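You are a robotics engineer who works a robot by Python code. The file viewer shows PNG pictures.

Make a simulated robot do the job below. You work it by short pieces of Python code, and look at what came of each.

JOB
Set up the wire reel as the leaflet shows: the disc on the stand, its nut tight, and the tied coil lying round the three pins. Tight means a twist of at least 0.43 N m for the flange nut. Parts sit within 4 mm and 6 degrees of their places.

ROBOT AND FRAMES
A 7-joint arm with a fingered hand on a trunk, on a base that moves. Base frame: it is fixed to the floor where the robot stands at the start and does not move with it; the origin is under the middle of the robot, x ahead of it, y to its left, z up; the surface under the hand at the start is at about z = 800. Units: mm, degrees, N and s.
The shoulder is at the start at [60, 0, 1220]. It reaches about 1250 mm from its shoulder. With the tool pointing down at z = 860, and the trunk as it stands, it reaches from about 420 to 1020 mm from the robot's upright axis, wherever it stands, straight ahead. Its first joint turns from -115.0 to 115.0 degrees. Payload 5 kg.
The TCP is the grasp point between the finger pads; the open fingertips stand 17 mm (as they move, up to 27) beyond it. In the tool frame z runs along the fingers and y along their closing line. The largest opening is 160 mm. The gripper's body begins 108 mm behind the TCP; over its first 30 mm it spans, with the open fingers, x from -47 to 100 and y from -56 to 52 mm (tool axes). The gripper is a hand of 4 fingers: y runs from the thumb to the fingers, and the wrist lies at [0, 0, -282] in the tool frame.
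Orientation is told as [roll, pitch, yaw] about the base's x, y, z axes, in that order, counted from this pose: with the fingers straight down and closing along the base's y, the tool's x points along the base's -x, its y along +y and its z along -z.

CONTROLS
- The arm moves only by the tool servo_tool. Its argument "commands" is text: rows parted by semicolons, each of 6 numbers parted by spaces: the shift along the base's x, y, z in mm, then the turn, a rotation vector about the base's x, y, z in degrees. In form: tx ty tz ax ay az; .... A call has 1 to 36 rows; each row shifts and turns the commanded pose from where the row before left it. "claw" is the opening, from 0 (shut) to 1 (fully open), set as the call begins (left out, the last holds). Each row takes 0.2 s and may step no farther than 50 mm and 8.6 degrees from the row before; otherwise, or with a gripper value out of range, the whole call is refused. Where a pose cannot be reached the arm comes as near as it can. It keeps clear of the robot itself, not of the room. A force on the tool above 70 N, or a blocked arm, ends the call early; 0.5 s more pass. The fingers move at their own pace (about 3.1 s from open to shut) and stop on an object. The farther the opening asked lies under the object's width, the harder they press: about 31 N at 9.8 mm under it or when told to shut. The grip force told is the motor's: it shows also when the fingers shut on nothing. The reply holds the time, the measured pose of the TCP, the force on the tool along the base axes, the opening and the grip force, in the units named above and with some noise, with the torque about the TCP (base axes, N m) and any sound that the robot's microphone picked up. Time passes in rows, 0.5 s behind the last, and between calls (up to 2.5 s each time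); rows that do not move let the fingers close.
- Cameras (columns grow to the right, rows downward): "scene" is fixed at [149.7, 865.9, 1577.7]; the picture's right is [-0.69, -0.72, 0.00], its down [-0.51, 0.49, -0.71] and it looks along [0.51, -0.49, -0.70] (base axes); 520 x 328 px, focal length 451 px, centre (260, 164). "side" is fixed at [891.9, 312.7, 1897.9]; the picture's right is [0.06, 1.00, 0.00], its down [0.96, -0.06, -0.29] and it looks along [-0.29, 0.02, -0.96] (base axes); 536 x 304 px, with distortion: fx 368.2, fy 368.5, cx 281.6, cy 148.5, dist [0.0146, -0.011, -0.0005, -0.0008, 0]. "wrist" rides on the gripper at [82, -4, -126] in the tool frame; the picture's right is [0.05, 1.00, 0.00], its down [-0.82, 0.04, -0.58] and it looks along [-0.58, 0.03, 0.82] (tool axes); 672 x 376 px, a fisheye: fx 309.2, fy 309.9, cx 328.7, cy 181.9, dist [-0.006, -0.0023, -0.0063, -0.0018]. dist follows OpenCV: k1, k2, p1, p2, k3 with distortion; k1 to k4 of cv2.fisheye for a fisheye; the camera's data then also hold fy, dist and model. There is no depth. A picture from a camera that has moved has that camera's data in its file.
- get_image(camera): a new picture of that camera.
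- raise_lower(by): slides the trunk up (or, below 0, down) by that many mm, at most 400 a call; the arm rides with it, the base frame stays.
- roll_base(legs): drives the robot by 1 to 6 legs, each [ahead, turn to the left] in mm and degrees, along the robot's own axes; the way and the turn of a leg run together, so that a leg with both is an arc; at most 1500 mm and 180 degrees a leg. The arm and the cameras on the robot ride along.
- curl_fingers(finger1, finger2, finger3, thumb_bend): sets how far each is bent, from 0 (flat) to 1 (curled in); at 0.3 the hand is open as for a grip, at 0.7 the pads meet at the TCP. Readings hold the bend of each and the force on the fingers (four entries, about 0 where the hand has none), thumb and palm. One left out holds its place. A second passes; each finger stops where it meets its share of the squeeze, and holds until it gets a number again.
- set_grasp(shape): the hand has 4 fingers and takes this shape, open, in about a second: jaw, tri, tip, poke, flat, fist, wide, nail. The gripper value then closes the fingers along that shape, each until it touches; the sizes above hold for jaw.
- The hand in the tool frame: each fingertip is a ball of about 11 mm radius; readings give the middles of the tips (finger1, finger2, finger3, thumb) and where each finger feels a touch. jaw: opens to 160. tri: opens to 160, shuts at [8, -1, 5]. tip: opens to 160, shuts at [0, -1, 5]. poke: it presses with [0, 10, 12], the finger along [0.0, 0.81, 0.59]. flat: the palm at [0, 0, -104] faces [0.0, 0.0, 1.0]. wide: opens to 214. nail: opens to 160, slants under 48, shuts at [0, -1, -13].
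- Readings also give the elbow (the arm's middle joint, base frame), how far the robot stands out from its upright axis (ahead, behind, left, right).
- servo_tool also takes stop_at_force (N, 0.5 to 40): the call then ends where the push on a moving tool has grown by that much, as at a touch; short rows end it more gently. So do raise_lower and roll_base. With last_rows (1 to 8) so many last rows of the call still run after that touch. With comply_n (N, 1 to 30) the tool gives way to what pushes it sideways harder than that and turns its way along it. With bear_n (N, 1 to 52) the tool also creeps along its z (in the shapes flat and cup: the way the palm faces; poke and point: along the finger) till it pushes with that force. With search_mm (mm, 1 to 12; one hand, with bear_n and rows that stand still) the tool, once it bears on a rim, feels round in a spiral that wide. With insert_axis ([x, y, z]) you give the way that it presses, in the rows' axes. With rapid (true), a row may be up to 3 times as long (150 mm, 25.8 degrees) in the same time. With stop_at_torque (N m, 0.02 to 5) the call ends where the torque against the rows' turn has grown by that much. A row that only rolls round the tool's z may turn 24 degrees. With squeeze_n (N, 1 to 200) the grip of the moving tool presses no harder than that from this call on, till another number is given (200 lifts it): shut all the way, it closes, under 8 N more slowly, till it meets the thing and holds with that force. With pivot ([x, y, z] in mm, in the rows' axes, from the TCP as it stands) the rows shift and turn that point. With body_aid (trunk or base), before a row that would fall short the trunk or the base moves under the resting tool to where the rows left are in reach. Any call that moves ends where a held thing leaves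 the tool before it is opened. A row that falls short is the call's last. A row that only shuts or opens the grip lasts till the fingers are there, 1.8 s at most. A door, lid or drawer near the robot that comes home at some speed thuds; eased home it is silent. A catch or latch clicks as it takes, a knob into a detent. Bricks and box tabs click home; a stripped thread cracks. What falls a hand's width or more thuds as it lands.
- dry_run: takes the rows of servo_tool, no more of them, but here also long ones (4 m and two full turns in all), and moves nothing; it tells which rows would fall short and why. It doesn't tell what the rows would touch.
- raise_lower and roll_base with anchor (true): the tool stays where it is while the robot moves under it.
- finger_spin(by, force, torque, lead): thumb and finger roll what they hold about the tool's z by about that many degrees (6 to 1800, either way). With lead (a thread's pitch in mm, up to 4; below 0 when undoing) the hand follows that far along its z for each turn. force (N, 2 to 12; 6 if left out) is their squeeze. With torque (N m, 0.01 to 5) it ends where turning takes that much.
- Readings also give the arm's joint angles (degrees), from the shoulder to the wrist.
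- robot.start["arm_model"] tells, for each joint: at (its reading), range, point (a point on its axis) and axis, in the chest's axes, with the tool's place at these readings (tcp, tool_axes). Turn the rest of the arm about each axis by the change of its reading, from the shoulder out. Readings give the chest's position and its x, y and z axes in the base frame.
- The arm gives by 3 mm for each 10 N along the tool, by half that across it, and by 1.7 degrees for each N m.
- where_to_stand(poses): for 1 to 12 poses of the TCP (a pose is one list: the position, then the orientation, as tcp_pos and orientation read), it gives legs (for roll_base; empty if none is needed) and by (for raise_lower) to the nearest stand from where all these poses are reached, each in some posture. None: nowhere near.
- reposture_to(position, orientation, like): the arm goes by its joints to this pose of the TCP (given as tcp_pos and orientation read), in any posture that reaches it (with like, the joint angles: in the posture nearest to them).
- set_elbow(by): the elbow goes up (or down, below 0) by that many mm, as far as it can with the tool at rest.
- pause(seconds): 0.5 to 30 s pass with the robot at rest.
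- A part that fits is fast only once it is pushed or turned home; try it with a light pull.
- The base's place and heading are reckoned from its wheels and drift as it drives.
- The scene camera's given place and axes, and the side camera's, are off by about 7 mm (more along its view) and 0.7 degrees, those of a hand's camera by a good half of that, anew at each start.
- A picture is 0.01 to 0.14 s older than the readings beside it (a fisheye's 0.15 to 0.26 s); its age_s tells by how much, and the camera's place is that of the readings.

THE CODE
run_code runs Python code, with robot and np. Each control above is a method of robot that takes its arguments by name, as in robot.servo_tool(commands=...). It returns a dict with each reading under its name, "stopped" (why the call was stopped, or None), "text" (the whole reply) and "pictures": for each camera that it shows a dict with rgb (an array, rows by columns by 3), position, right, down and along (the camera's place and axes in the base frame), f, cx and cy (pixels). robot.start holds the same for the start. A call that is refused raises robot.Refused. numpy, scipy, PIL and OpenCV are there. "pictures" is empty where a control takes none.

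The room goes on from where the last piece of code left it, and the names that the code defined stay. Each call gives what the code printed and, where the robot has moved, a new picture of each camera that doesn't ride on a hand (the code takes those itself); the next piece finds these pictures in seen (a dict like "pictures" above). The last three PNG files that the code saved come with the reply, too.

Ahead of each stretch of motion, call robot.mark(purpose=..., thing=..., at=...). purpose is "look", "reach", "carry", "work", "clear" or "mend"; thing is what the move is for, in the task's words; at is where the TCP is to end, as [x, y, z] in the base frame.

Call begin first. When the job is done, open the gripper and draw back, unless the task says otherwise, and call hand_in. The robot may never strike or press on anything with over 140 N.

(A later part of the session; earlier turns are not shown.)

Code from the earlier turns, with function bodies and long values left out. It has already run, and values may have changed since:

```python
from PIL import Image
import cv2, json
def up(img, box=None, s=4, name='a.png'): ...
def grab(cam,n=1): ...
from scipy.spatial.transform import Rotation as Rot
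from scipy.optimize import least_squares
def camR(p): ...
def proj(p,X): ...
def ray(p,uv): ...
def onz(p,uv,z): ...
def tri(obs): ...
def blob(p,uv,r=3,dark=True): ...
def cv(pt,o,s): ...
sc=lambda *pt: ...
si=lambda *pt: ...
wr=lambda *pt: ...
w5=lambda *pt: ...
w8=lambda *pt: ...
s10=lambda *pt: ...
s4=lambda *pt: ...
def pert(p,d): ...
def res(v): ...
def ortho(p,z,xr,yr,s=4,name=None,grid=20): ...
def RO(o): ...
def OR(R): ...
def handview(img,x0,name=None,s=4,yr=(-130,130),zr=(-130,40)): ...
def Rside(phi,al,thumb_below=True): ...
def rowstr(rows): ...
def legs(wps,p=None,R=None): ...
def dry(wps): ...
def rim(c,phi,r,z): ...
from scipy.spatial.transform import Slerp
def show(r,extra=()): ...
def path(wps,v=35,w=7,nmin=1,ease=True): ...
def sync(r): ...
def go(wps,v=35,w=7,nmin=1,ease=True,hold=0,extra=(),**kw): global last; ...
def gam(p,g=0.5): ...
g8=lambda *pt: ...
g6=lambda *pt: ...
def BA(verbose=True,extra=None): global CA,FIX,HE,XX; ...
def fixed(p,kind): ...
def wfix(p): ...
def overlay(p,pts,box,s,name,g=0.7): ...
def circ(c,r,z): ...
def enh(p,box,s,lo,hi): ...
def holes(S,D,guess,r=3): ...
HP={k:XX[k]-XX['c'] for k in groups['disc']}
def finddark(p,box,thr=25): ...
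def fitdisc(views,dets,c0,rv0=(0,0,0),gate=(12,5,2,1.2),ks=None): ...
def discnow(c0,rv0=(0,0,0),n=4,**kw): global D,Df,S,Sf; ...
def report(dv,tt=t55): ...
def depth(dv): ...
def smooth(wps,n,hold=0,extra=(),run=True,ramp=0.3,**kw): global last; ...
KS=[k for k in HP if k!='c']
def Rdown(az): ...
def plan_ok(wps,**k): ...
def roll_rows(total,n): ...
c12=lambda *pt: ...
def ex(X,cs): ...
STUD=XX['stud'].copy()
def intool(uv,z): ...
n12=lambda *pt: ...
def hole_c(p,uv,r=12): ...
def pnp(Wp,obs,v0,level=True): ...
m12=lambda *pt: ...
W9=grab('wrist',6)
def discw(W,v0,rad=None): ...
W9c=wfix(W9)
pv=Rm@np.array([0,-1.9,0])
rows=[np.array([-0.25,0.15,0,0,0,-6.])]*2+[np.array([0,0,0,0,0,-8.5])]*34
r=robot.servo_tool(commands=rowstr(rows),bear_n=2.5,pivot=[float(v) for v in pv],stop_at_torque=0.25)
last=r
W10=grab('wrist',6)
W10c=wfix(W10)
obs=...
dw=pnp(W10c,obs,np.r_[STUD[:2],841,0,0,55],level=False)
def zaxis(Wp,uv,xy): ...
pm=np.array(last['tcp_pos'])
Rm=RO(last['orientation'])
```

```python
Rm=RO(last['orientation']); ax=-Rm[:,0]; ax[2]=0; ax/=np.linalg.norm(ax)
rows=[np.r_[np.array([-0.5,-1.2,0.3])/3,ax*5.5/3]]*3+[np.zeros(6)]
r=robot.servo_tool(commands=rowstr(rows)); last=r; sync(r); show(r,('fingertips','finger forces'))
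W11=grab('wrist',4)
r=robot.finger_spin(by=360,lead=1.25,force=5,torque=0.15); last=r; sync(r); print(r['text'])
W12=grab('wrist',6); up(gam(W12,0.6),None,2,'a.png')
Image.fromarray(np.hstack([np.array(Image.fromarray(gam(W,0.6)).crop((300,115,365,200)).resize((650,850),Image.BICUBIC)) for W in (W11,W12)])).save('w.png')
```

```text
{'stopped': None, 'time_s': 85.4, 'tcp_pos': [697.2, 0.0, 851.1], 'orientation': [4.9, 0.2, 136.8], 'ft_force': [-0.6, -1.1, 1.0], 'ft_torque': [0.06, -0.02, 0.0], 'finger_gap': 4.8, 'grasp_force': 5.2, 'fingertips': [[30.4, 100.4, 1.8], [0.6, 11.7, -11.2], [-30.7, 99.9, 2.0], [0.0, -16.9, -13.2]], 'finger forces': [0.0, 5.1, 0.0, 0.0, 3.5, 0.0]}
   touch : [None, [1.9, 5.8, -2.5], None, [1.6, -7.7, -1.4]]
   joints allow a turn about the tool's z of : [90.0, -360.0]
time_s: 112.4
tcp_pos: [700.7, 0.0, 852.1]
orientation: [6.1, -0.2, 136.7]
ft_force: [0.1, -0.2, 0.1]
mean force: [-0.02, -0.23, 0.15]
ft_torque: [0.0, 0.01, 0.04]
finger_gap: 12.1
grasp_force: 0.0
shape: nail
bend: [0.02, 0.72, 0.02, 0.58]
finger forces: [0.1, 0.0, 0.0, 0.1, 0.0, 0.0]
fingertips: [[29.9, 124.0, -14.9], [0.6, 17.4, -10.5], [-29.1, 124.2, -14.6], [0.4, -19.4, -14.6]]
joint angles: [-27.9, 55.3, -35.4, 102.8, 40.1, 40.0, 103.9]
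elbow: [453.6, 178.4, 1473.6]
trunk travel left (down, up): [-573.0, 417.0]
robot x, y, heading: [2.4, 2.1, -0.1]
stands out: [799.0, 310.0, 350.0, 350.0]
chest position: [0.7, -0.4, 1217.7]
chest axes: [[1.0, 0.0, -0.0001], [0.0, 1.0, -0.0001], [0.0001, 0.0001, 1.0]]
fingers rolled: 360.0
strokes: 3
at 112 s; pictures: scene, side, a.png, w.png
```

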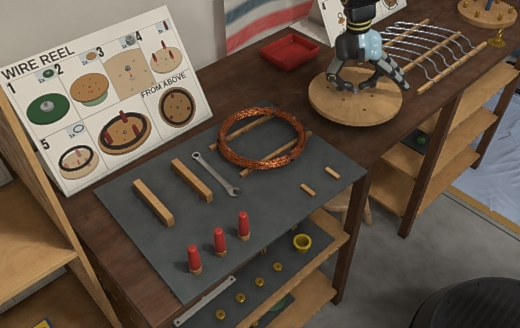

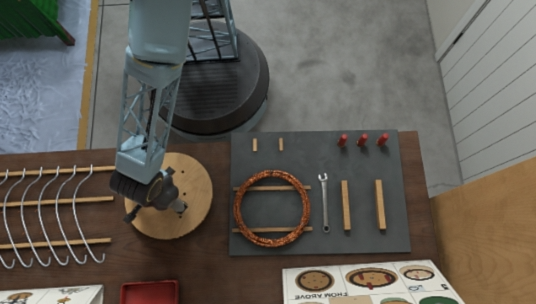

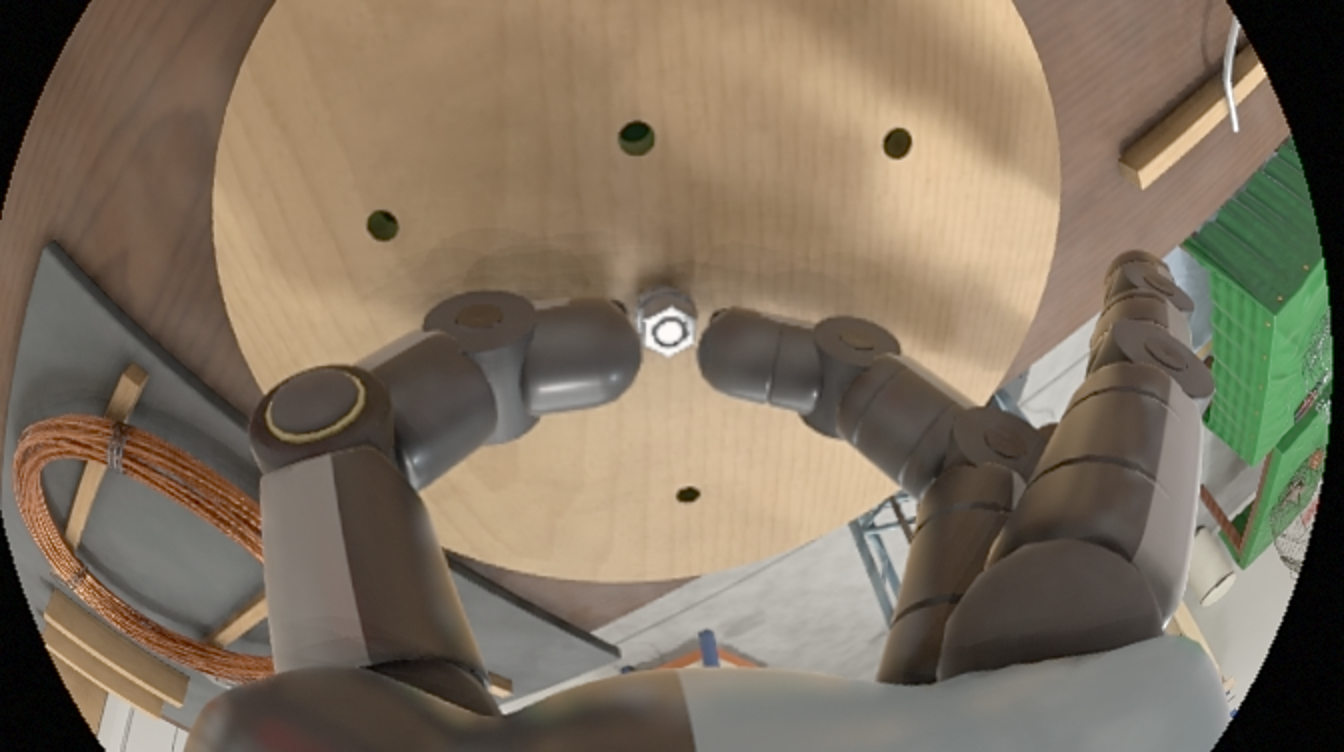

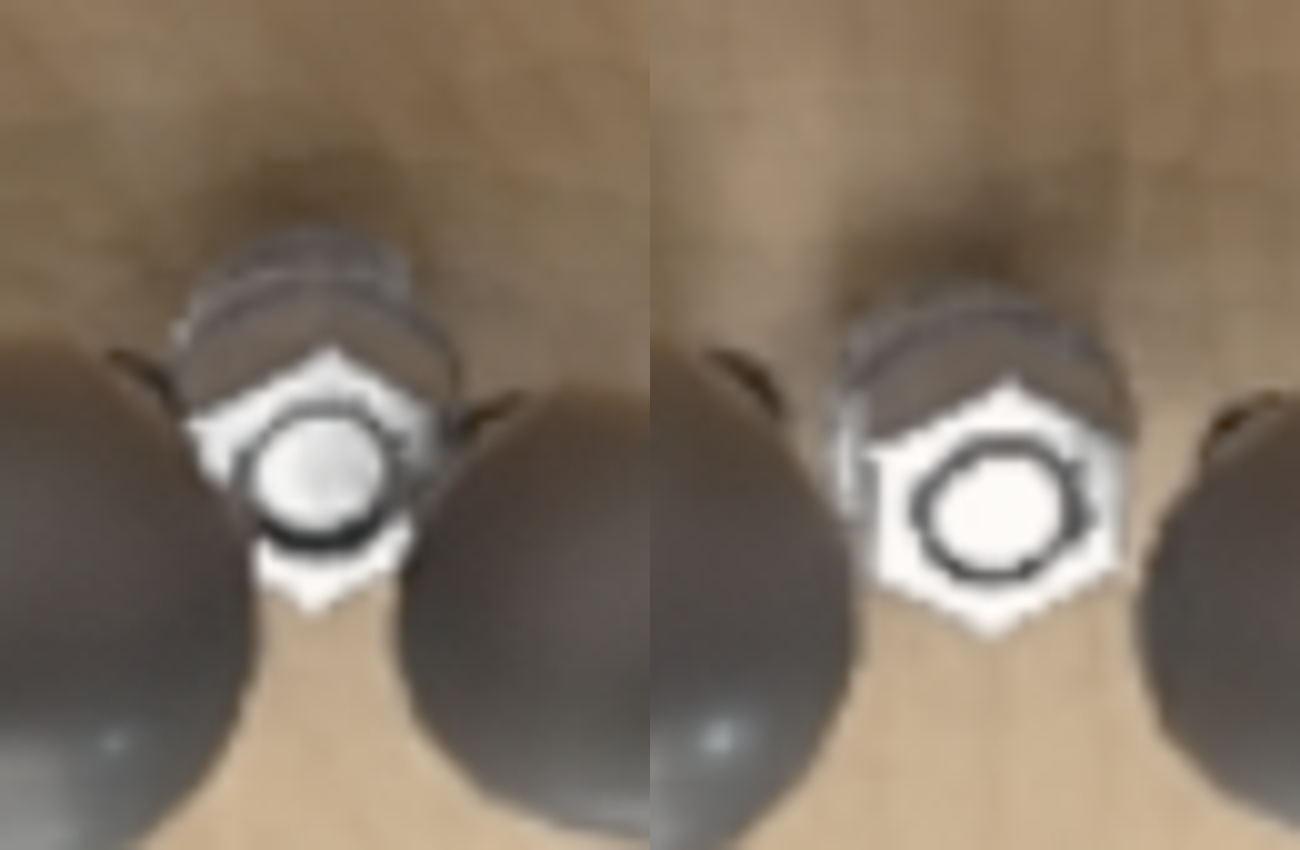

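```python
W12c=wfix(W12)
obs={'o_far':hole_c(W12,wr(382,226),12),'i_r':hole_c(W12,wr(636,138),13),'o_r':hole_c(W12,wr(897,143),12),'o_l':hole_c(W12,wr(688,494),9)}
dw=pnp(W12c,obs,np.r_[STUD[:2],841,0,0,25],level=True)
pm=np.array(last['tcp_pos']); Rm=RO(last['orientation']); print('axis in tool',Rm.T@(np.r_[dw[:2],852]-pm))
print('stud top',zaxis(W12c,cv((998-650,512),(300,115),10),dw[:2]))
AX=dw[:2].copy(); DZ=dw[2]
Rup=Rdown(136.7+90)
rows=legs([(pm+(np.r_[AX,DZ+8]-pm)*t,Slerp([0,1],Rot.from_matrix([Rm,Rup]))(t).as_matrix()) for t in (0.5,1)],pm,Rm)
rows+=roll_rows(300,16); print(max(abs(r[5]) for r in rows))
t=robot.dry_run(commands=rowstr(rows))['text'].split('\n')[0]; print(t)
```

```text
pnp [698.67   3.59 841.15  -0.18  -0.33  29.79] res [ 0.1 -0.2 -0.1  0.1 -0.  -0.   0.1  0.1]
axis in tool [-3.94 -1.22 -0.02]
stud top (np.float64(853.7548205110762), np.float64(0.7049628925697259))
22.855695947083923
every row is in reach
at 112 s; pictures: scene, side
```

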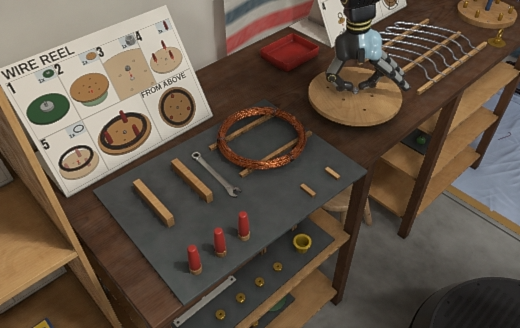

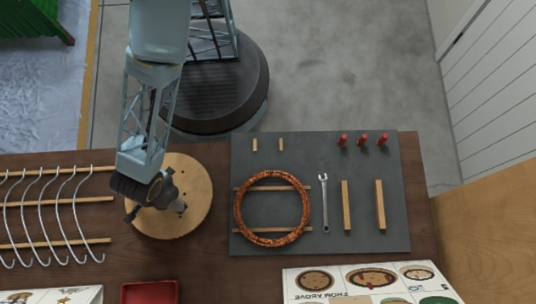

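```python
S=grab('scene',8); D=grab('side',8); Sf,Df=fixed(S,'scene'),fixed(D,'side')
def rimfit(p,c0,z,R=125,show_=None):
    ang=np.radians(np.arange(0,360,4)); rs=np.arange(R-10,R+10,0.5); g=p['frgb'][...,0].astype(np.float32); P=[]
    for a in ang:
        X=np.stack([c0[0]+rs*np.cos(a),c0[1]+rs*np.sin(a),np.full(len(rs),z)],1); uv=proj(p,X).astype(np.float32)
        v=cv2.remap(g,uv[None,:,0],uv[None,:,1],cv2.INTER_LINEAR)[0]
        if v[:6].mean()>120 and v[:6].mean()-v[-6:].mean()>50:
            h=(v[:6].mean()+v[-6:].mean())/2; i=np.argmax(v<h); t=(v[i-1]-h)/(v[i-1]-v[i]+1e-6); rr=rs[i-1]+0.5*t
            P.append([c0[0]+rr*np.cos(a),c0[1]+rr*np.sin(a)])
    P=np.array(P); s=least_squares(lambda v:np.linalg.norm(P-v[:2],axis=1)-v[2],np.r_[c0[:2],R],loss='cauchy',f_scale=0.4)
    return s.x,len(P)
print('now',rimfit(Df,STUD,842.8)); print('before',rimfit(fixed(dict(seen['side'],frgb=seen['side']['rgb'].astype(np.float32)),'side'),STUD,842.8))
print('start hole centre in this frame', STUD)
dv=discnow(np.r_[STUD[:2],843],(0,0,30),ks=KS,n=6)
```

```text
now (array([702.71,   3.18, 124.94]), 48)
before (array([702.7 ,   3.19, 124.94]), 48)
start hole centre in this frame [701.05   2.05 855.63]
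disc [699.35   1.66 831.09  16.37  -3.49  26.27] n [['o_r', 'o_l', 'i_l'], ['o_l', 'i_l']] rms 0.46843629123125613
at 112 s; pictures: none, as the robot has not moved
```

```python
AX=np.array([699.5,2.8])
rows=legs([(pm+(np.r_[AX,DZ+8]-pm)*t,Slerp([0,1],Rot.from_matrix([Rm,Rup]))(t).as_matrix()) for t in (0.5,1)],pm,Rm)
rows=[np.zeros(6)]+rows+roll_rows(300,16)+[np.zeros(6)]
r=robot.servo_tool(commands=rowstr(rows),claw=24/160); last=r; sync(r); show(r,('fingertips','finger forces','joint angles'))
def pickholes(W,guess_c,yaws=np.arange(0,120,2)):
    # find the disc's yaw by matching dark blobs on wood
    Wp=wfix(W); g=W['frgb'][...,0]; best=None
    for y in yaws:
        sc_=0
        for k in KS:
            X=guess_c+Rot.from_euler('z',y,degrees=True).apply(HP[k]); u,v=np.round(proj(Wp,X)[0]).astype(int)
            if 14<u<658 and 14<v<362:
                w=g[v-13:v+14,u-13:u+14]; b=np.concatenate([w[0],w[-1],w[:,0],w[:,-1]])
                if b.min()>80: sc_+=np.median(b)-w[10:17,10:17].mean()
        if best is None or sc_>best[0]: best=(sc_,y)
    v=discw(W,np.r_[guess_c,0,0,best[1]]); return discw(W,v)
W13=grab('wrist',4); up(gam(W13,0.6),None,2,'a.png')
dw=pickholes(W13,np.r_[700.5,2,841.2])
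pm=np.array(last['tcp_pos']); Rm=RO(last['orientation']); print('axis in tool',Rm.T@(np.r_[dw[:2],dw[2]]-pm))
up(gam(W13,0.6),(290,110,380,200),10,'w.png')
```

```text
{'stopped': None, 'time_s': 117.1, 'tcp_pos': [699.1, 1.8, 848.4], 'orientation': [0.0, 0.3, 77.1], 'ft_force': [0.2, 0.9, 0.1], 'ft_torque': [0.02, 0.02, -0.02], 'finger_gap': 22.2, 'grasp_force': 0.1, 'fingertips': [[29.9, 124.0, -14.9], [0.5, 22.6, -10.4], [-29.1, 124.2, -14.6], [-0.1, -25.2, -13.9]], 'finger forces': [0.0, 0.0, 0.1, 0.0, 0.0, 0.0], 'joint angles': [26.8, 54.3, 35.8, 106.4, -52.0, 37.4, -125.5]}
   joints allow a turn about the tool's z of : [360.0, -60.0]
['i_near', 'i_l']
pnp [702.14   4.17 840.75  -0.     0.    30.16] res [ 0.  0.  0. -0.]
['i_near', 'i_r', 'i_l']
pnp [702.27   4.18 841.08  -0.38  -0.03  30.34] res [-0.2  0.1  0.  -0.3  0.2  0.3]
axis in tool [-3.06 -2.56  7.31]
at 117 s; pictures: scene, side, a.png, w.png
```

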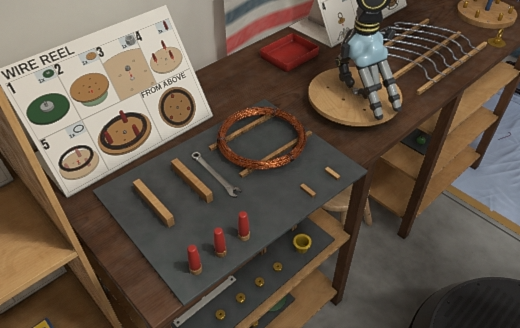

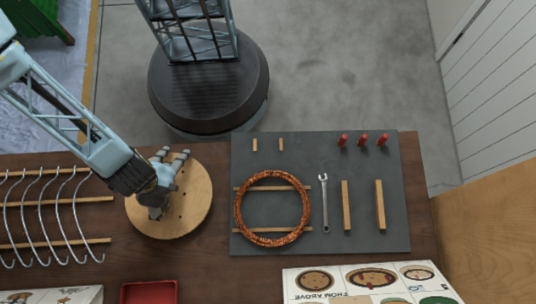

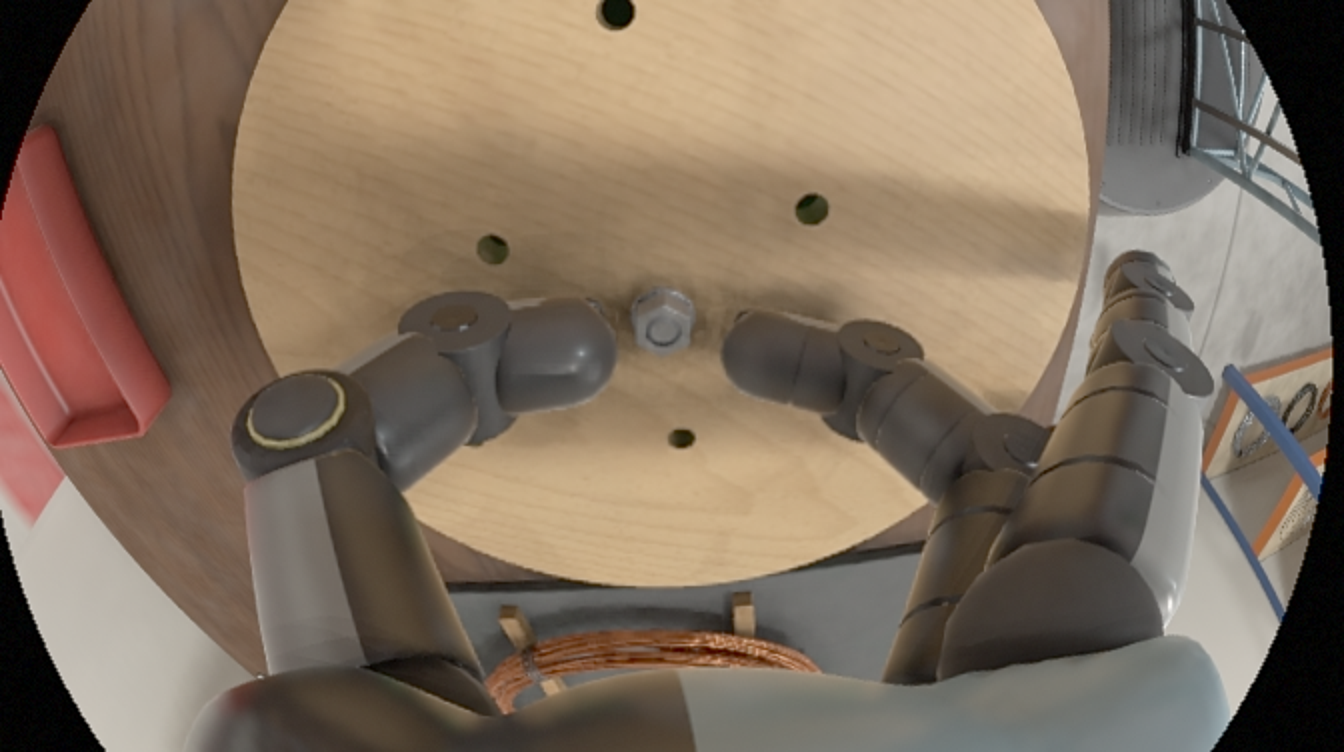

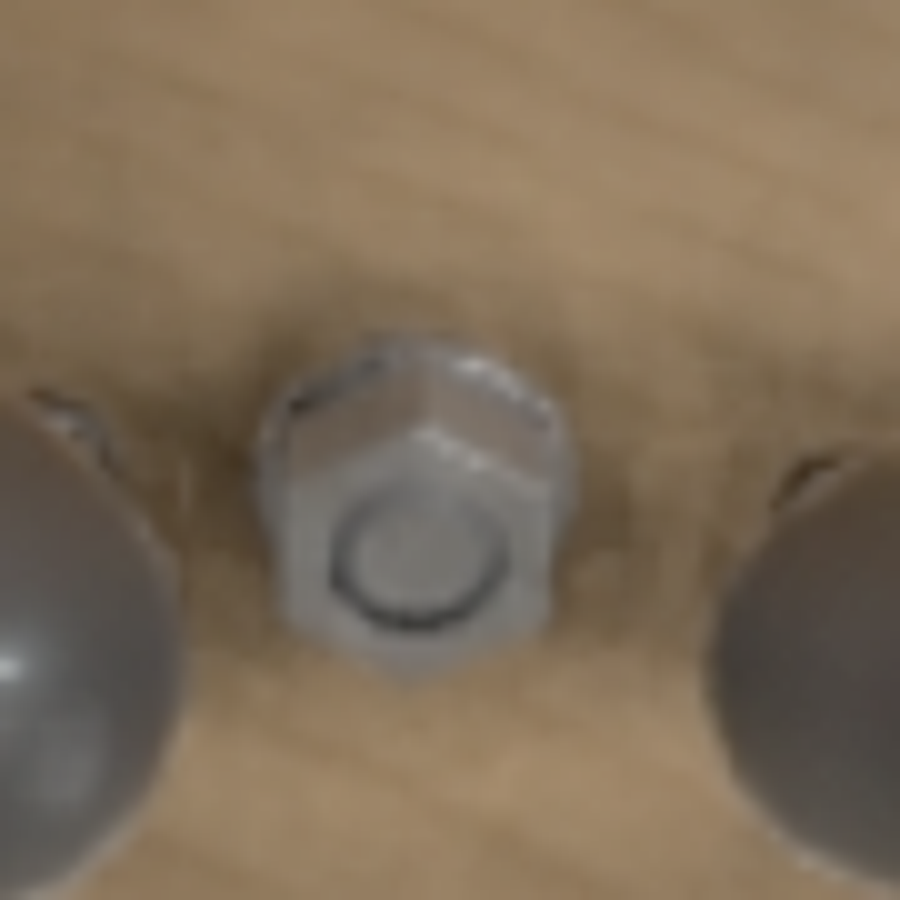

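```python
W13c=wfix(W13); k10=lambda *pt: cv(pt,(290,110),10)
print('stud top',zaxis(W13c,k10(421,556),dw[:2]),'nut top',zaxis(W13c,k10(419,552),dw[:2]), 'disc',dw[2])
print('cam',W13['position'],W13['age_s'], 'from readings',pm+Rm@np.array([82,-4,-126]))
# hex size gives the range as well
for z in (850,852,854,856):
    P=onz(W13c,[k10(290,478),k10(283,615),k10(556,490),k10(547,625),k10(426,428),k10(412,682)],z); print(z,np.linalg.norm(P[:2].mean(0)-P[2:4].mean(0)),np.linalg.norm(P[4]-P[5]),P.mean(0))
S=grab('scene',8); up(gam(S,0.8),(335,70,385,110),20,'a.png')
```

```text
stud top (np.float64(852.4561117471671), np.float64(0.5770498651157907)) nut top (np.float64(852.0872882695387), np.float64(0.4803251783342325)) disc 841.078848634891
cam [686.2 -78.3 974.5] 0.229 from readings [684.84 -78.38 974.83]
850 13.192240880188697 14.913510475187074 [702.04   5.7  850.  ]
852 12.989653876176645 14.684490748067958 [701.83   4.46 852.  ]
854 12.78706687216459 14.455471020948817 [701.63   3.22 854.  ]
856 12.58447986815254 14.226451293829715 [701.42   1.98 856.  ]
at 117 s; pictures: a.png
```

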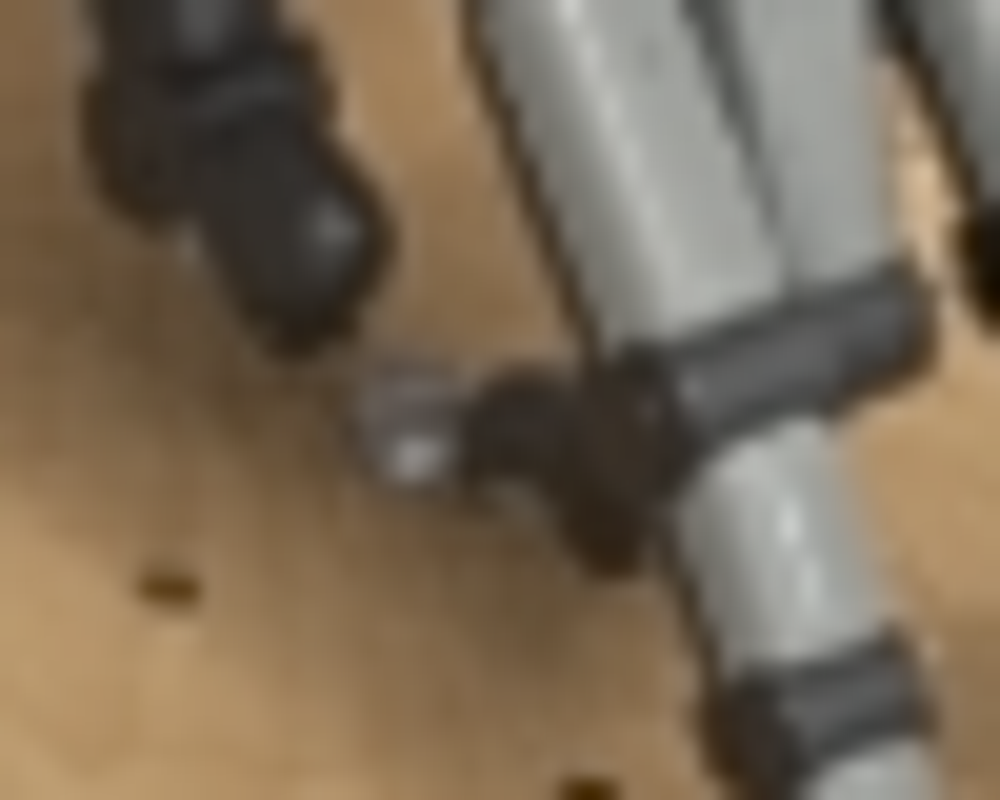

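```python
rows=[np.array([0.9,0.7,-1.2,0,0,0])]*2+[np.zeros(6)]*4
r=robot.servo_tool(commands=rowstr(rows),claw=4/160,squeeze_n=6); last=r; sync(r); show(r,('fingertips','finger forces','bend'))
W14=grab('wrist',4); up(gam(W14,0.6),(290,110,380,200),10,'w.png')
```

```text
{'stopped': None, 'time_s': 118.8, 'tcp_pos': [699.5, 3.0, 847.0], 'orientation': [-0.1, 0.3, 76.8], 'ft_force': [-1.7, 1.0, 3.4], 'ft_torque': [0.03, 0.11, -0.01], 'finger_gap': 6.9, 'grasp_force': 5.0, 'fingertips': [[29.7, 109.6, -3.1], [0.0, 12.7, -11.9], [-30.0, 109.0, -3.3], [0.4, -16.5, -15.1]], 'finger forces': [0.7, 4.2, 0.6, 0.0, 2.7, 0.0], 'bend': [0.15, 0.73, 0.15, 0.59]}
   mean force : [-1.64, 0.21, 1.26]
   touch : [[29.7, 108.7, 7.0], [-0.3, 6.5, -7.5], [-30.1, 109.1, 5.5], [1.3, -6.9, -6.6]]
   joints allow a turn about the tool's z of : [360.0, -60.0]
at 119 s; pictures: scene, side, w.png
```

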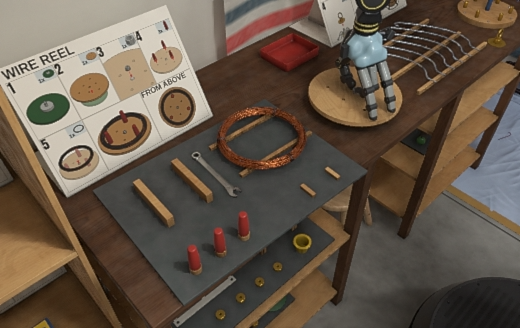

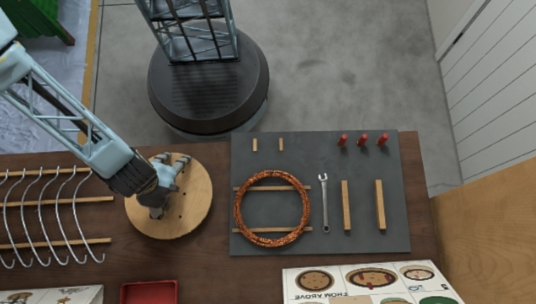

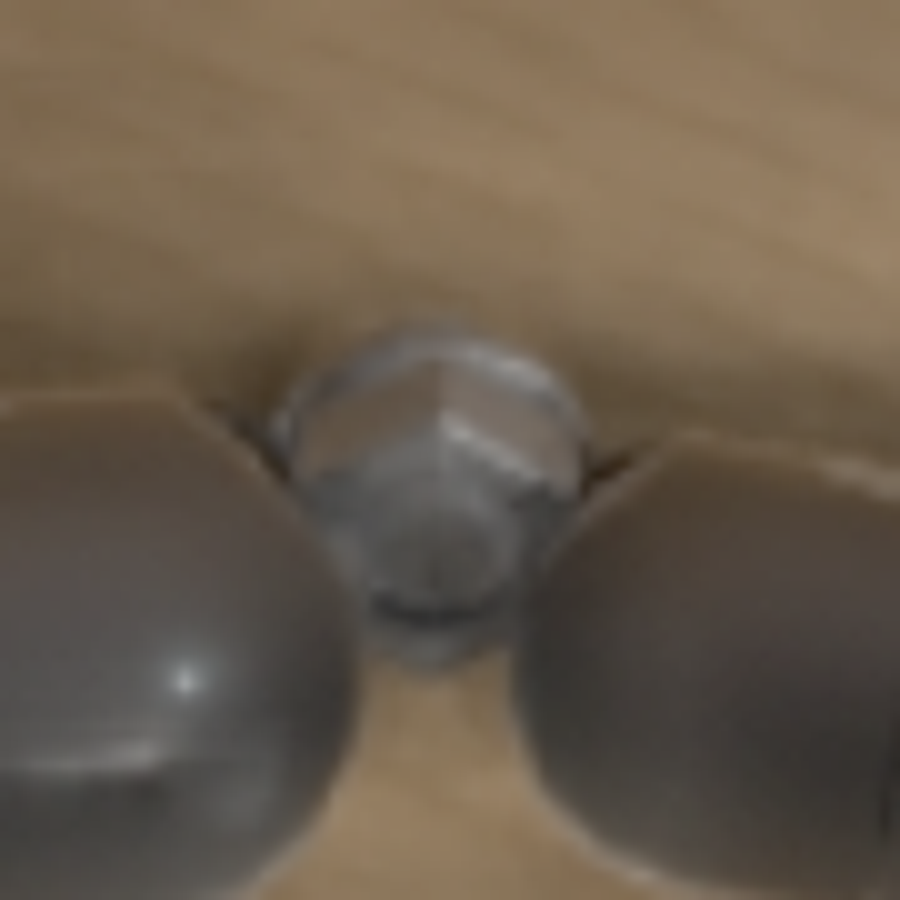

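```python
r=robot.curl_fingers(finger1=0.0,finger3=0.0); last=r; sync(r); show(r,('fingertips','finger forces','bend','shape'))
W14=grab('wrist',4); up(gam(W14,0.6),None,2,'w.png')
```

```text
{'stopped': None, 'time_s': 119.8, 'tcp_pos': [699.5, 3.0, 846.9], 'orientation': [-0.2, 0.2, 76.8], 'ft_force': [-3.5, 0.5, 3.8], 'ft_torque': [-0.04, -0.04, -0.03], 'finger_gap': 120.8, 'grasp_force': 3.4, 'fingertips': [[30.7, 115.9, -8.6], [0.0, 12.7, -11.9], [-30.7, 115.5, -8.3], [0.4, -16.5, -15.1]], 'finger forces': [0.0, 4.8, 0.1, 0.0, 2.6, 0.0], 'bend': [0.1, 0.73, 0.1, 0.59], 'shape': 'fingers'}
   mean force : [-2.29, 0.45, 2.91]
   touch : [None, [-0.8, 6.3, -6.3], None, [1.1, -6.7, -5.3]]
at 120 s; pictures: scene, side, w.png
```

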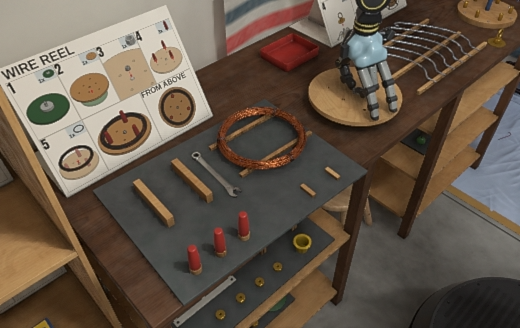

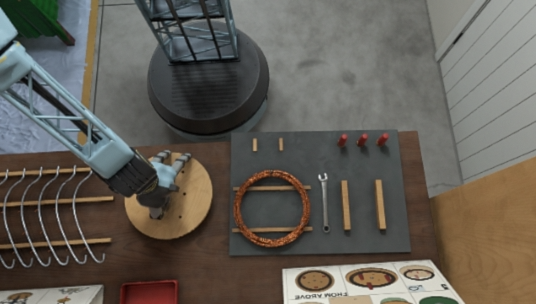

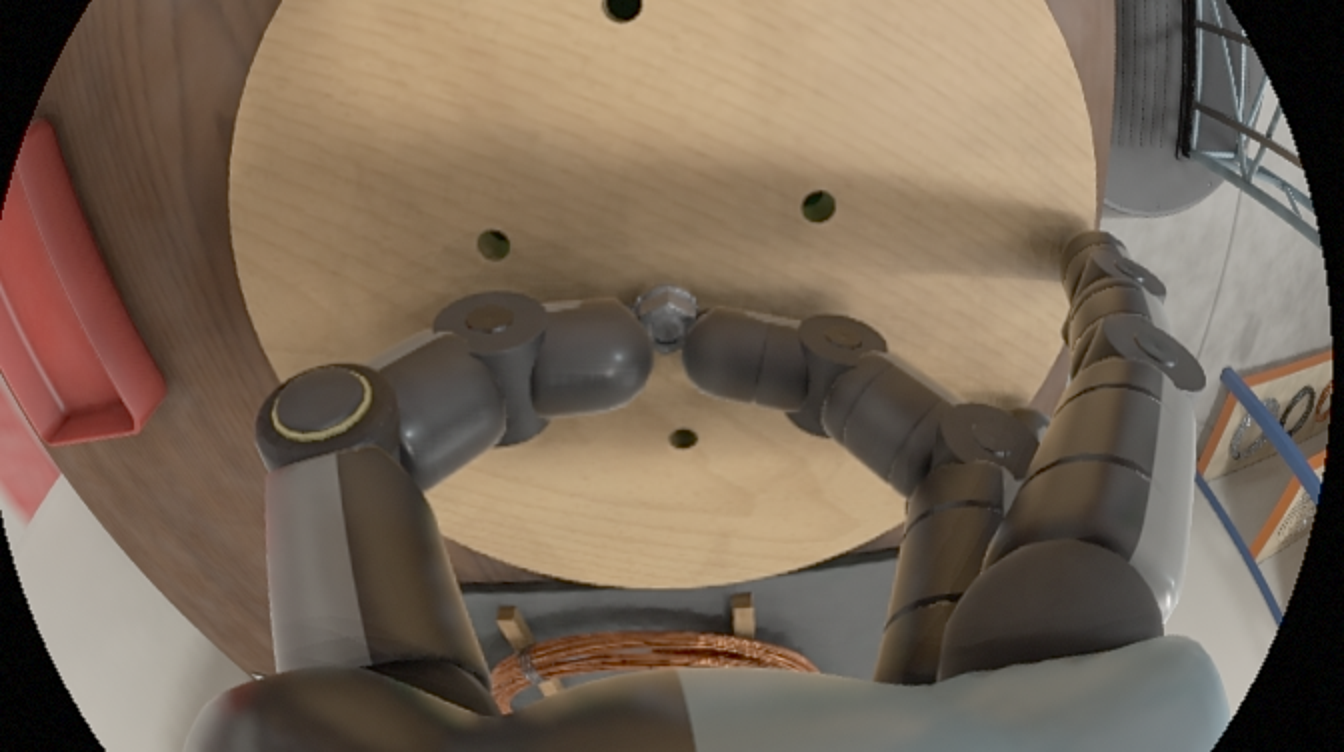

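```python
rows=roll_rows(-300,19)+[np.zeros(6)]*2
r=robot.servo_tool(commands=rowstr(rows),stop_at_torque=0.2); last=r; sync(r); show(r,('fingertips','finger forces','bend','joint angles'))
W15=grab('wrist',4); up(gam(W15,0.6),None,2,'a.png'); up(gam(W15,0.6),(290,110,380,200),10,'w.png')
```

```text
{'stopped': 'stopped in row 16: the held thing left the tool; the commanded pose is now the measured one', 'time_s': 123.3, 'tcp_pos': [702.0, 0.9, 849.0], 'orientation': [0.1, 0.1, -154.2], 'ft_force': [1.6, -4.6, 2.6], 'ft_torque': [-0.01, -0.01, -0.02], 'finger_gap': 129.6, 'grasp_force': 2.4, 'fingertips': [[29.7, 124.7, -15.6], [0.1, 13.9, -11.4], [-29.8, 120.2, -10.9], [0.4, -16.5, -15.1]], 'finger forces': [0.0, 4.9, 0.0, 0.1, 0.1, 0.0], 'bend': [0.01, 0.73, 0.04, 0.86], 'joint angles': [-10.9, 48.5, -14.1, 105.9, 22.8, 28.1, 45.4]}
   touch : [None, [-0.4, 6.3, -4.9], None, None]
   joints allow a turn about the tool's z of : [160.0, -290.0]
   stopped in row 16 : the held thing left the tool; the commanded pose is now the measured one
at 123 s; pictures: scene, side, a.png, w.png
```

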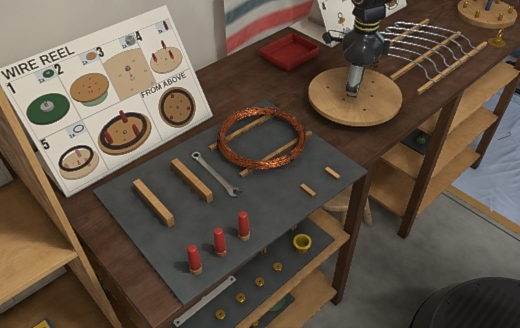

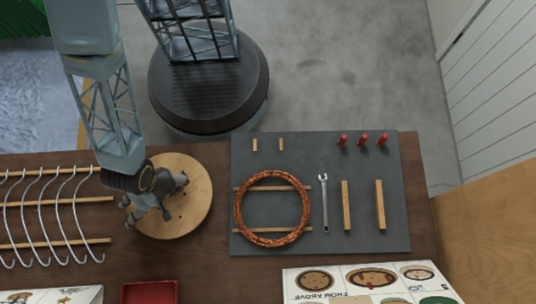

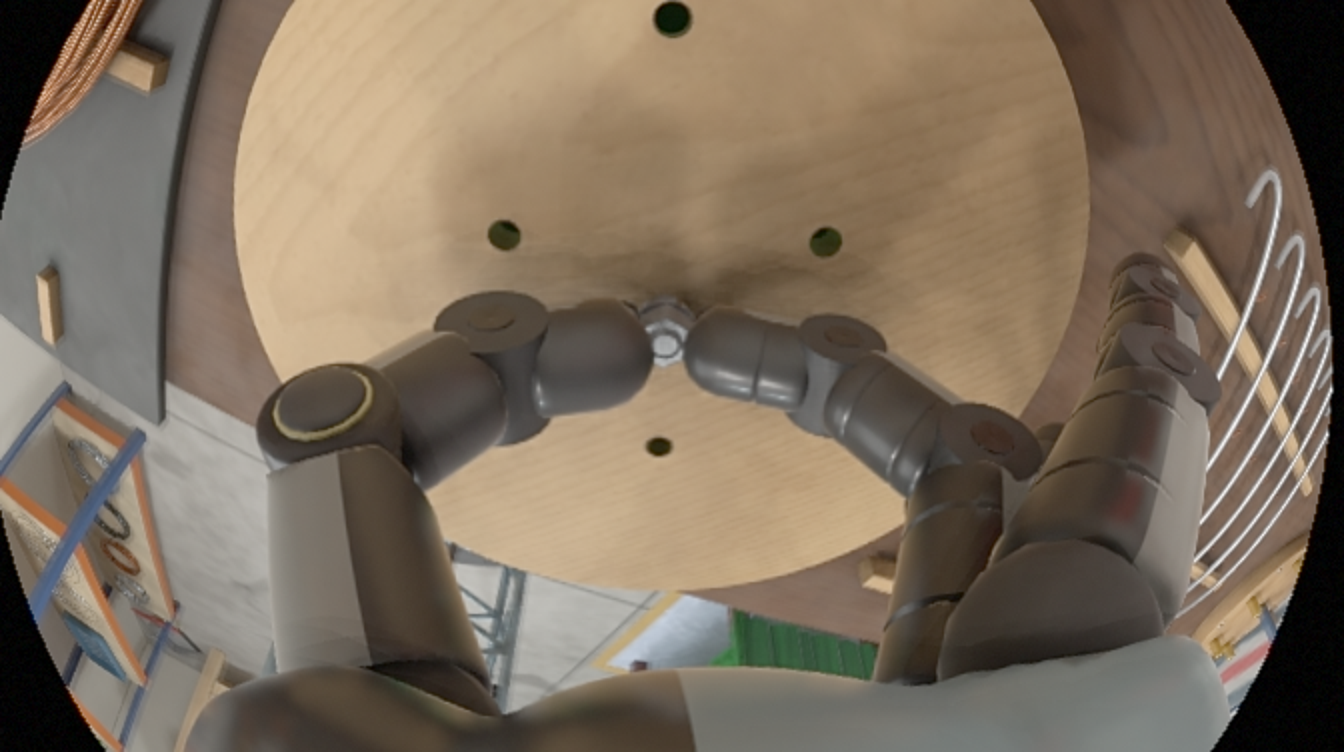

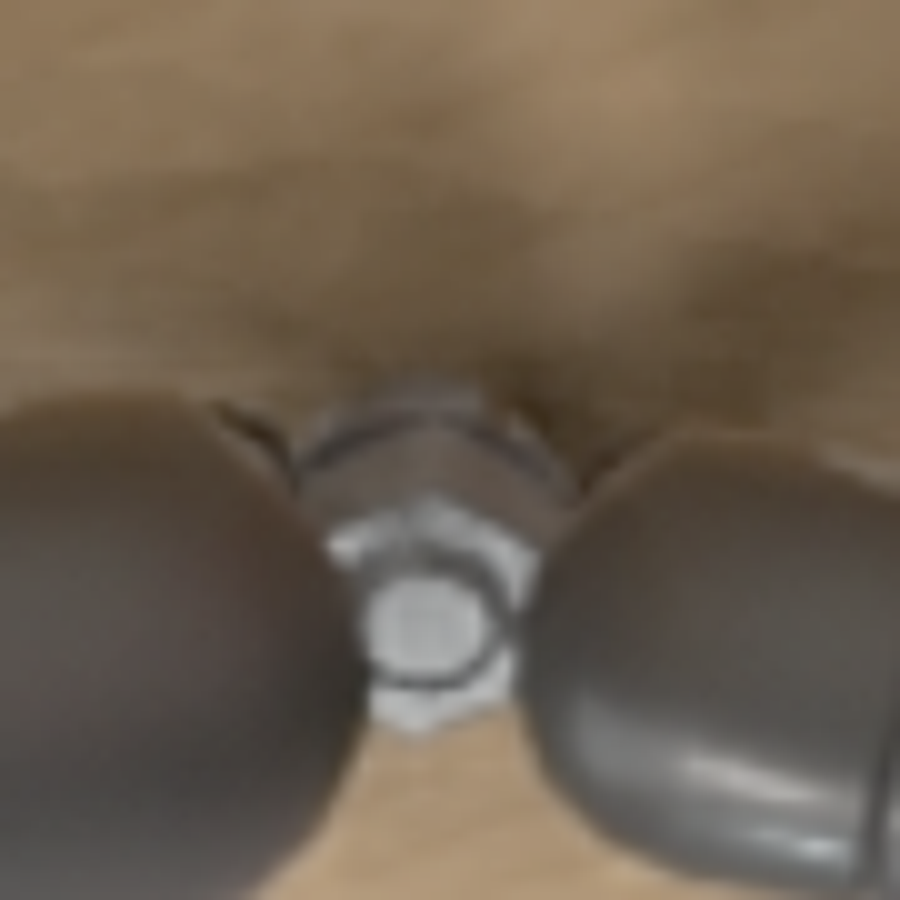

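```python
r=robot.servo_tool(commands=rowstr([np.array([-1.0,-1.3,-0.7,0,0,0])]*2+[np.zeros(6)])); last=r; sync(r); show(r,('fingertips','finger forces'))
W15=grab('wrist',2); a=np.array(Image.fromarray(gam(W15,0.6)).crop((300,115,365,200)).resize((650,850),Image.BICUBIC))
rows=roll_rows(-129,14)+[np.zeros(6)]*2
r=robot.servo_tool(commands=rowstr(rows),stop_at_torque=0.15,comply_n=3); last=r; sync(r); show(r,('fingertips','finger forces','bend','joint angles'))
W15=grab('wrist',4); up(gam(W15,0.6),None,2,'a.png')
Image.fromarray(np.hstack([a,np.array(Image.fromarray(gam(W15,0.6)).crop((300,115,365,200)).resize((650,850),Image.BICUBIC))])).save('w.png')
```

```text
{'stopped': None, 'time_s': 124.4, 'tcp_pos': [701.0, 0.1, 847.4], 'orientation': [0.0, 0.2, -154.2], 'ft_force': [2.9, 0.3, 3.9], 'ft_torque': [-0.04, 0.02, 0.0], 'finger_gap': 129.5, 'grasp_force': 3.1, 'fingertips': [[29.7, 124.7, -15.6], [0.2, 13.9, -12.9], [-30.4, 122.0, -11.7], [0.4, -16.5, -15.1]], 'finger forces': [0.1, 3.9, 0.0, 0.1, 1.6, 0.1]}
   touch : [None, [0.2, 6.3, -6.3], None, [1.0, -7.8, -4.8]]
   joints allow a turn about the tool's z of : [160.0, -290.0]
{'stopped': None, 'time_s': 127.8, 'tcp_pos': [699.2, -2.1, 847.5], 'orientation': [-0.1, 0.2, 76.7], 'ft_force': [-0.6, -1.1, 2.4], 'ft_torque': [0.02, 0.02, -0.01], 'finger_gap': 130.3, 'grasp_force': 2.0, 'fingertips': [[29.7, 124.7, -15.6], [0.2, 14.5, -11.1], [-30.3, 125.2, -14.6], [0.1, -16.3, -13.9]], 'finger forces': [0.0, 2.9, 0.0, 0.0, 1.5, 0.0], 'bend': [0.01, 0.73, 0.02, 0.59], 'joint angles': [-30.7, 56.7, -41.0, 106.3, 57.3, 40.5, 148.7]}
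   mean force : [-0.88, -1.04, 1.29]
   touch : [None, [-0.7, 6.8, -5.3], None, [0.2, -7.8, -2.5]]
   joints allow a turn about the tool's z of : [30.0, -360.0]
at 128 s; pictures: scene, side, a.png, w.png
```

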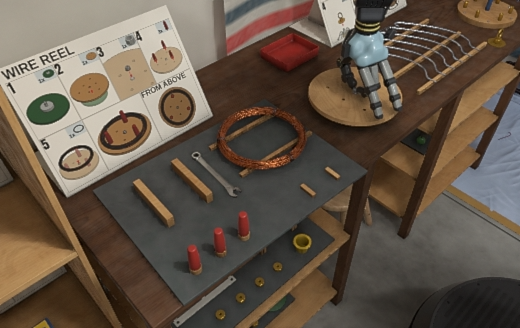

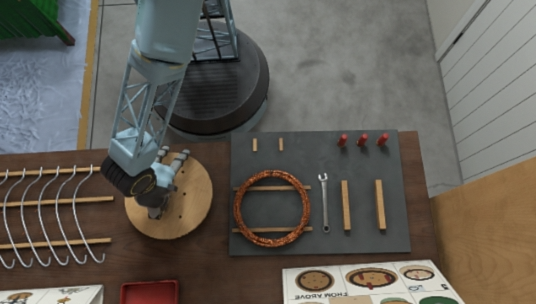

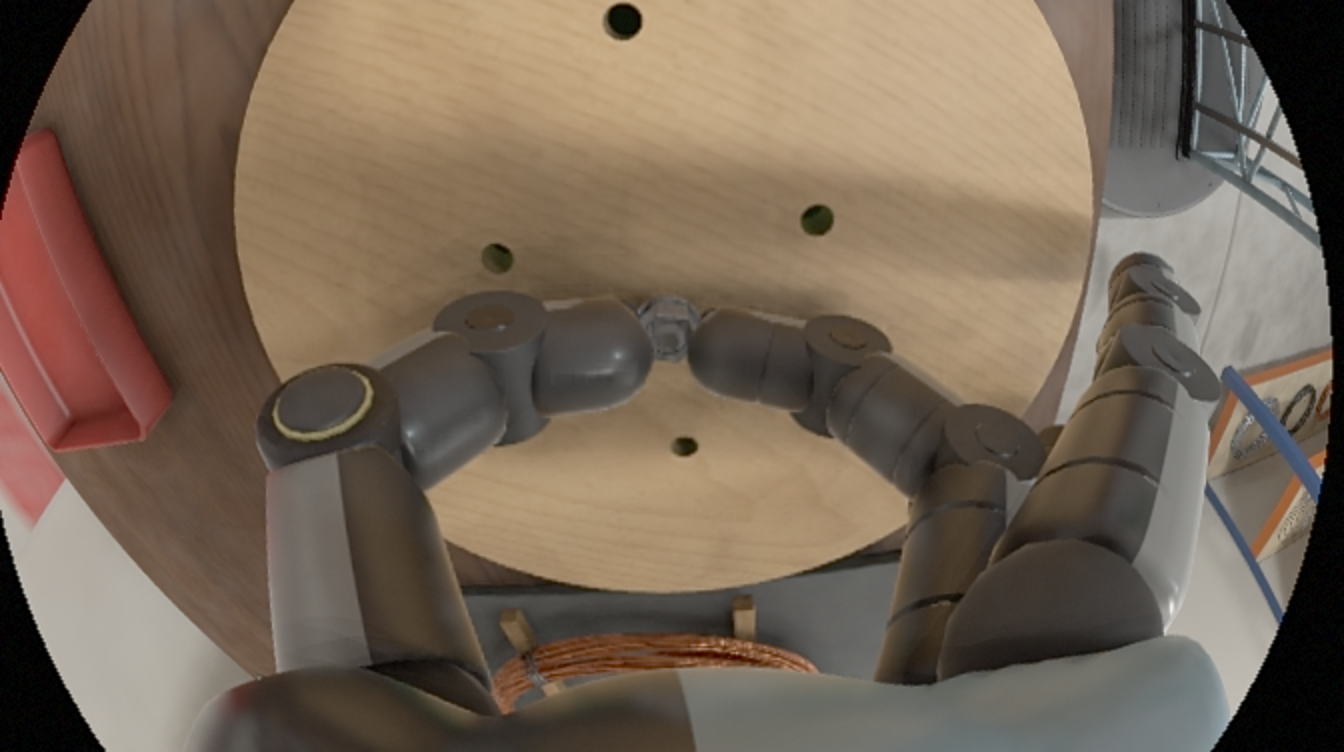

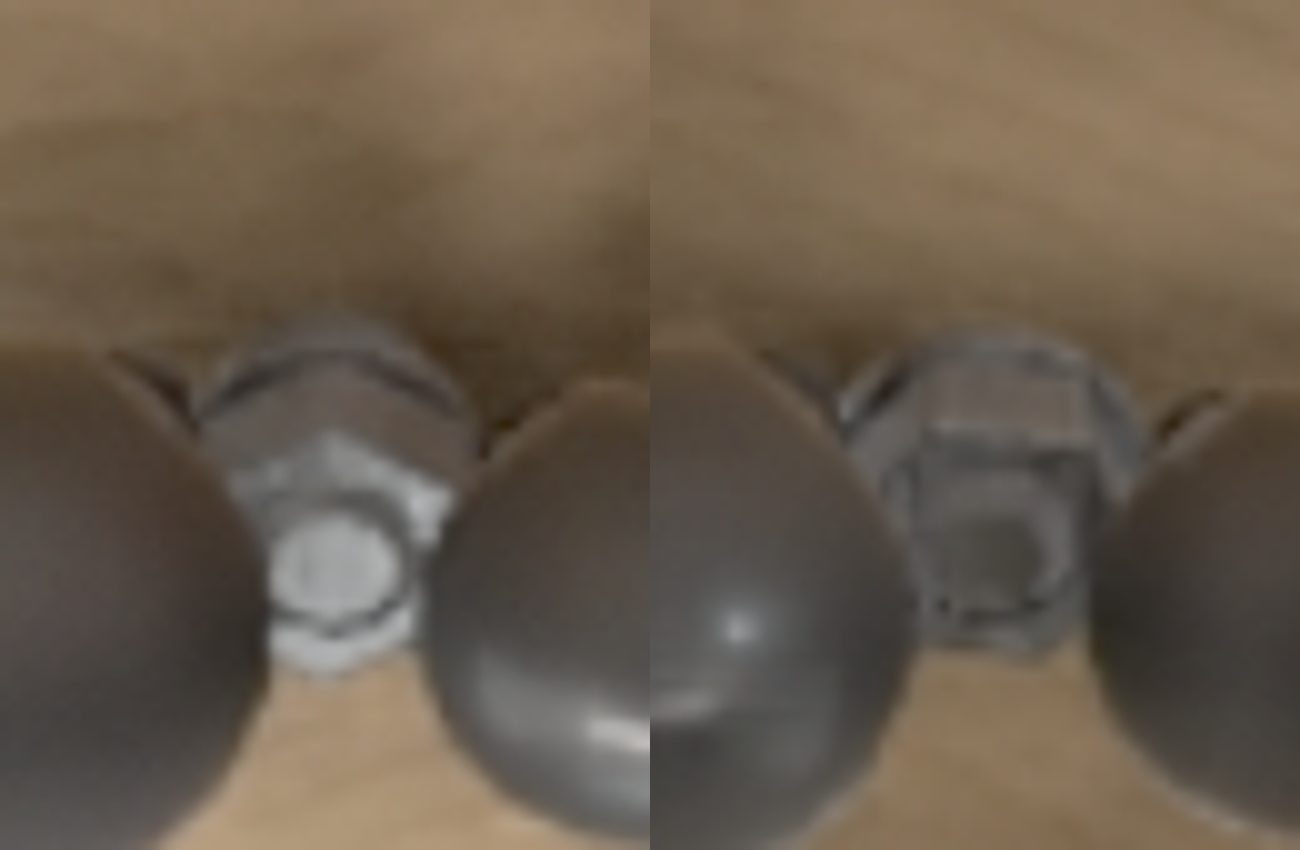

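```python
rows=[np.array([0.6,3.2,0,0,0,0])]+roll_rows(270,15)+[np.zeros(6)]*2
r=robot.servo_tool(commands=rowstr(rows),claw=24/160,squeeze_n=200); last=r; sync(r); show(r,('fingertips','finger forces','joint angles'))
W16=grab('wrist',6); up(gam(W16,0.6),None,2,'a.png'); up(gam(W16,0.6),(290,110,380,200),10,'w.png')
dw=pickholes(W16,np.r_[700.5,2,841.2])
pm=np.array(last['tcp_pos']); Rm=RO(last['orientation']); print('axis in tool',Rm.T@(np.r_[dw[:2],dw[2]]-pm))
```

```text
{'stopped': None, 'time_s': 131.6, 'tcp_pos': [700.6, 1.9, 847.7], 'orientation': [-0.2, -0.1, -13.2], 'ft_force': [0.5, -0.5, 0.2], 'ft_torque': [0.02, 0.01, 0.01], 'finger_gap': 22.9, 'grasp_force': 0.1, 'fingertips': [[30.1, 124.3, -14.1], [-0.3, 23.4, -11.7], [-30.3, 125.2, -14.6], [-0.3, -24.3, -13.8]], 'finger forces': [0.0, 0.0, 0.1, 0.1, 0.0, 0.1], 'joint angles': [13.4, 49.3, 17.7, 106.0, -28.6, 29.1, -53.0]}
   mean force : [0.19, -0.33, -0.07]
   joints allow a turn about the tool's z of : [300.0, -150.0]
['o_far']
pnp [702.53   3.02 843.44   0.    -0.    28.06] res [-0. -0.]
['o_far', 'i_r', 'i_l']
pnp [705.83   1.93 841.5    0.04   0.25  29.2 ] res [-0.1  0.3  0.2 -0.  -0.1 -0.2]
axis in tool [-5.07  1.25  6.21]
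at 132 s; pictures: scene, side, a.png, w.png
```

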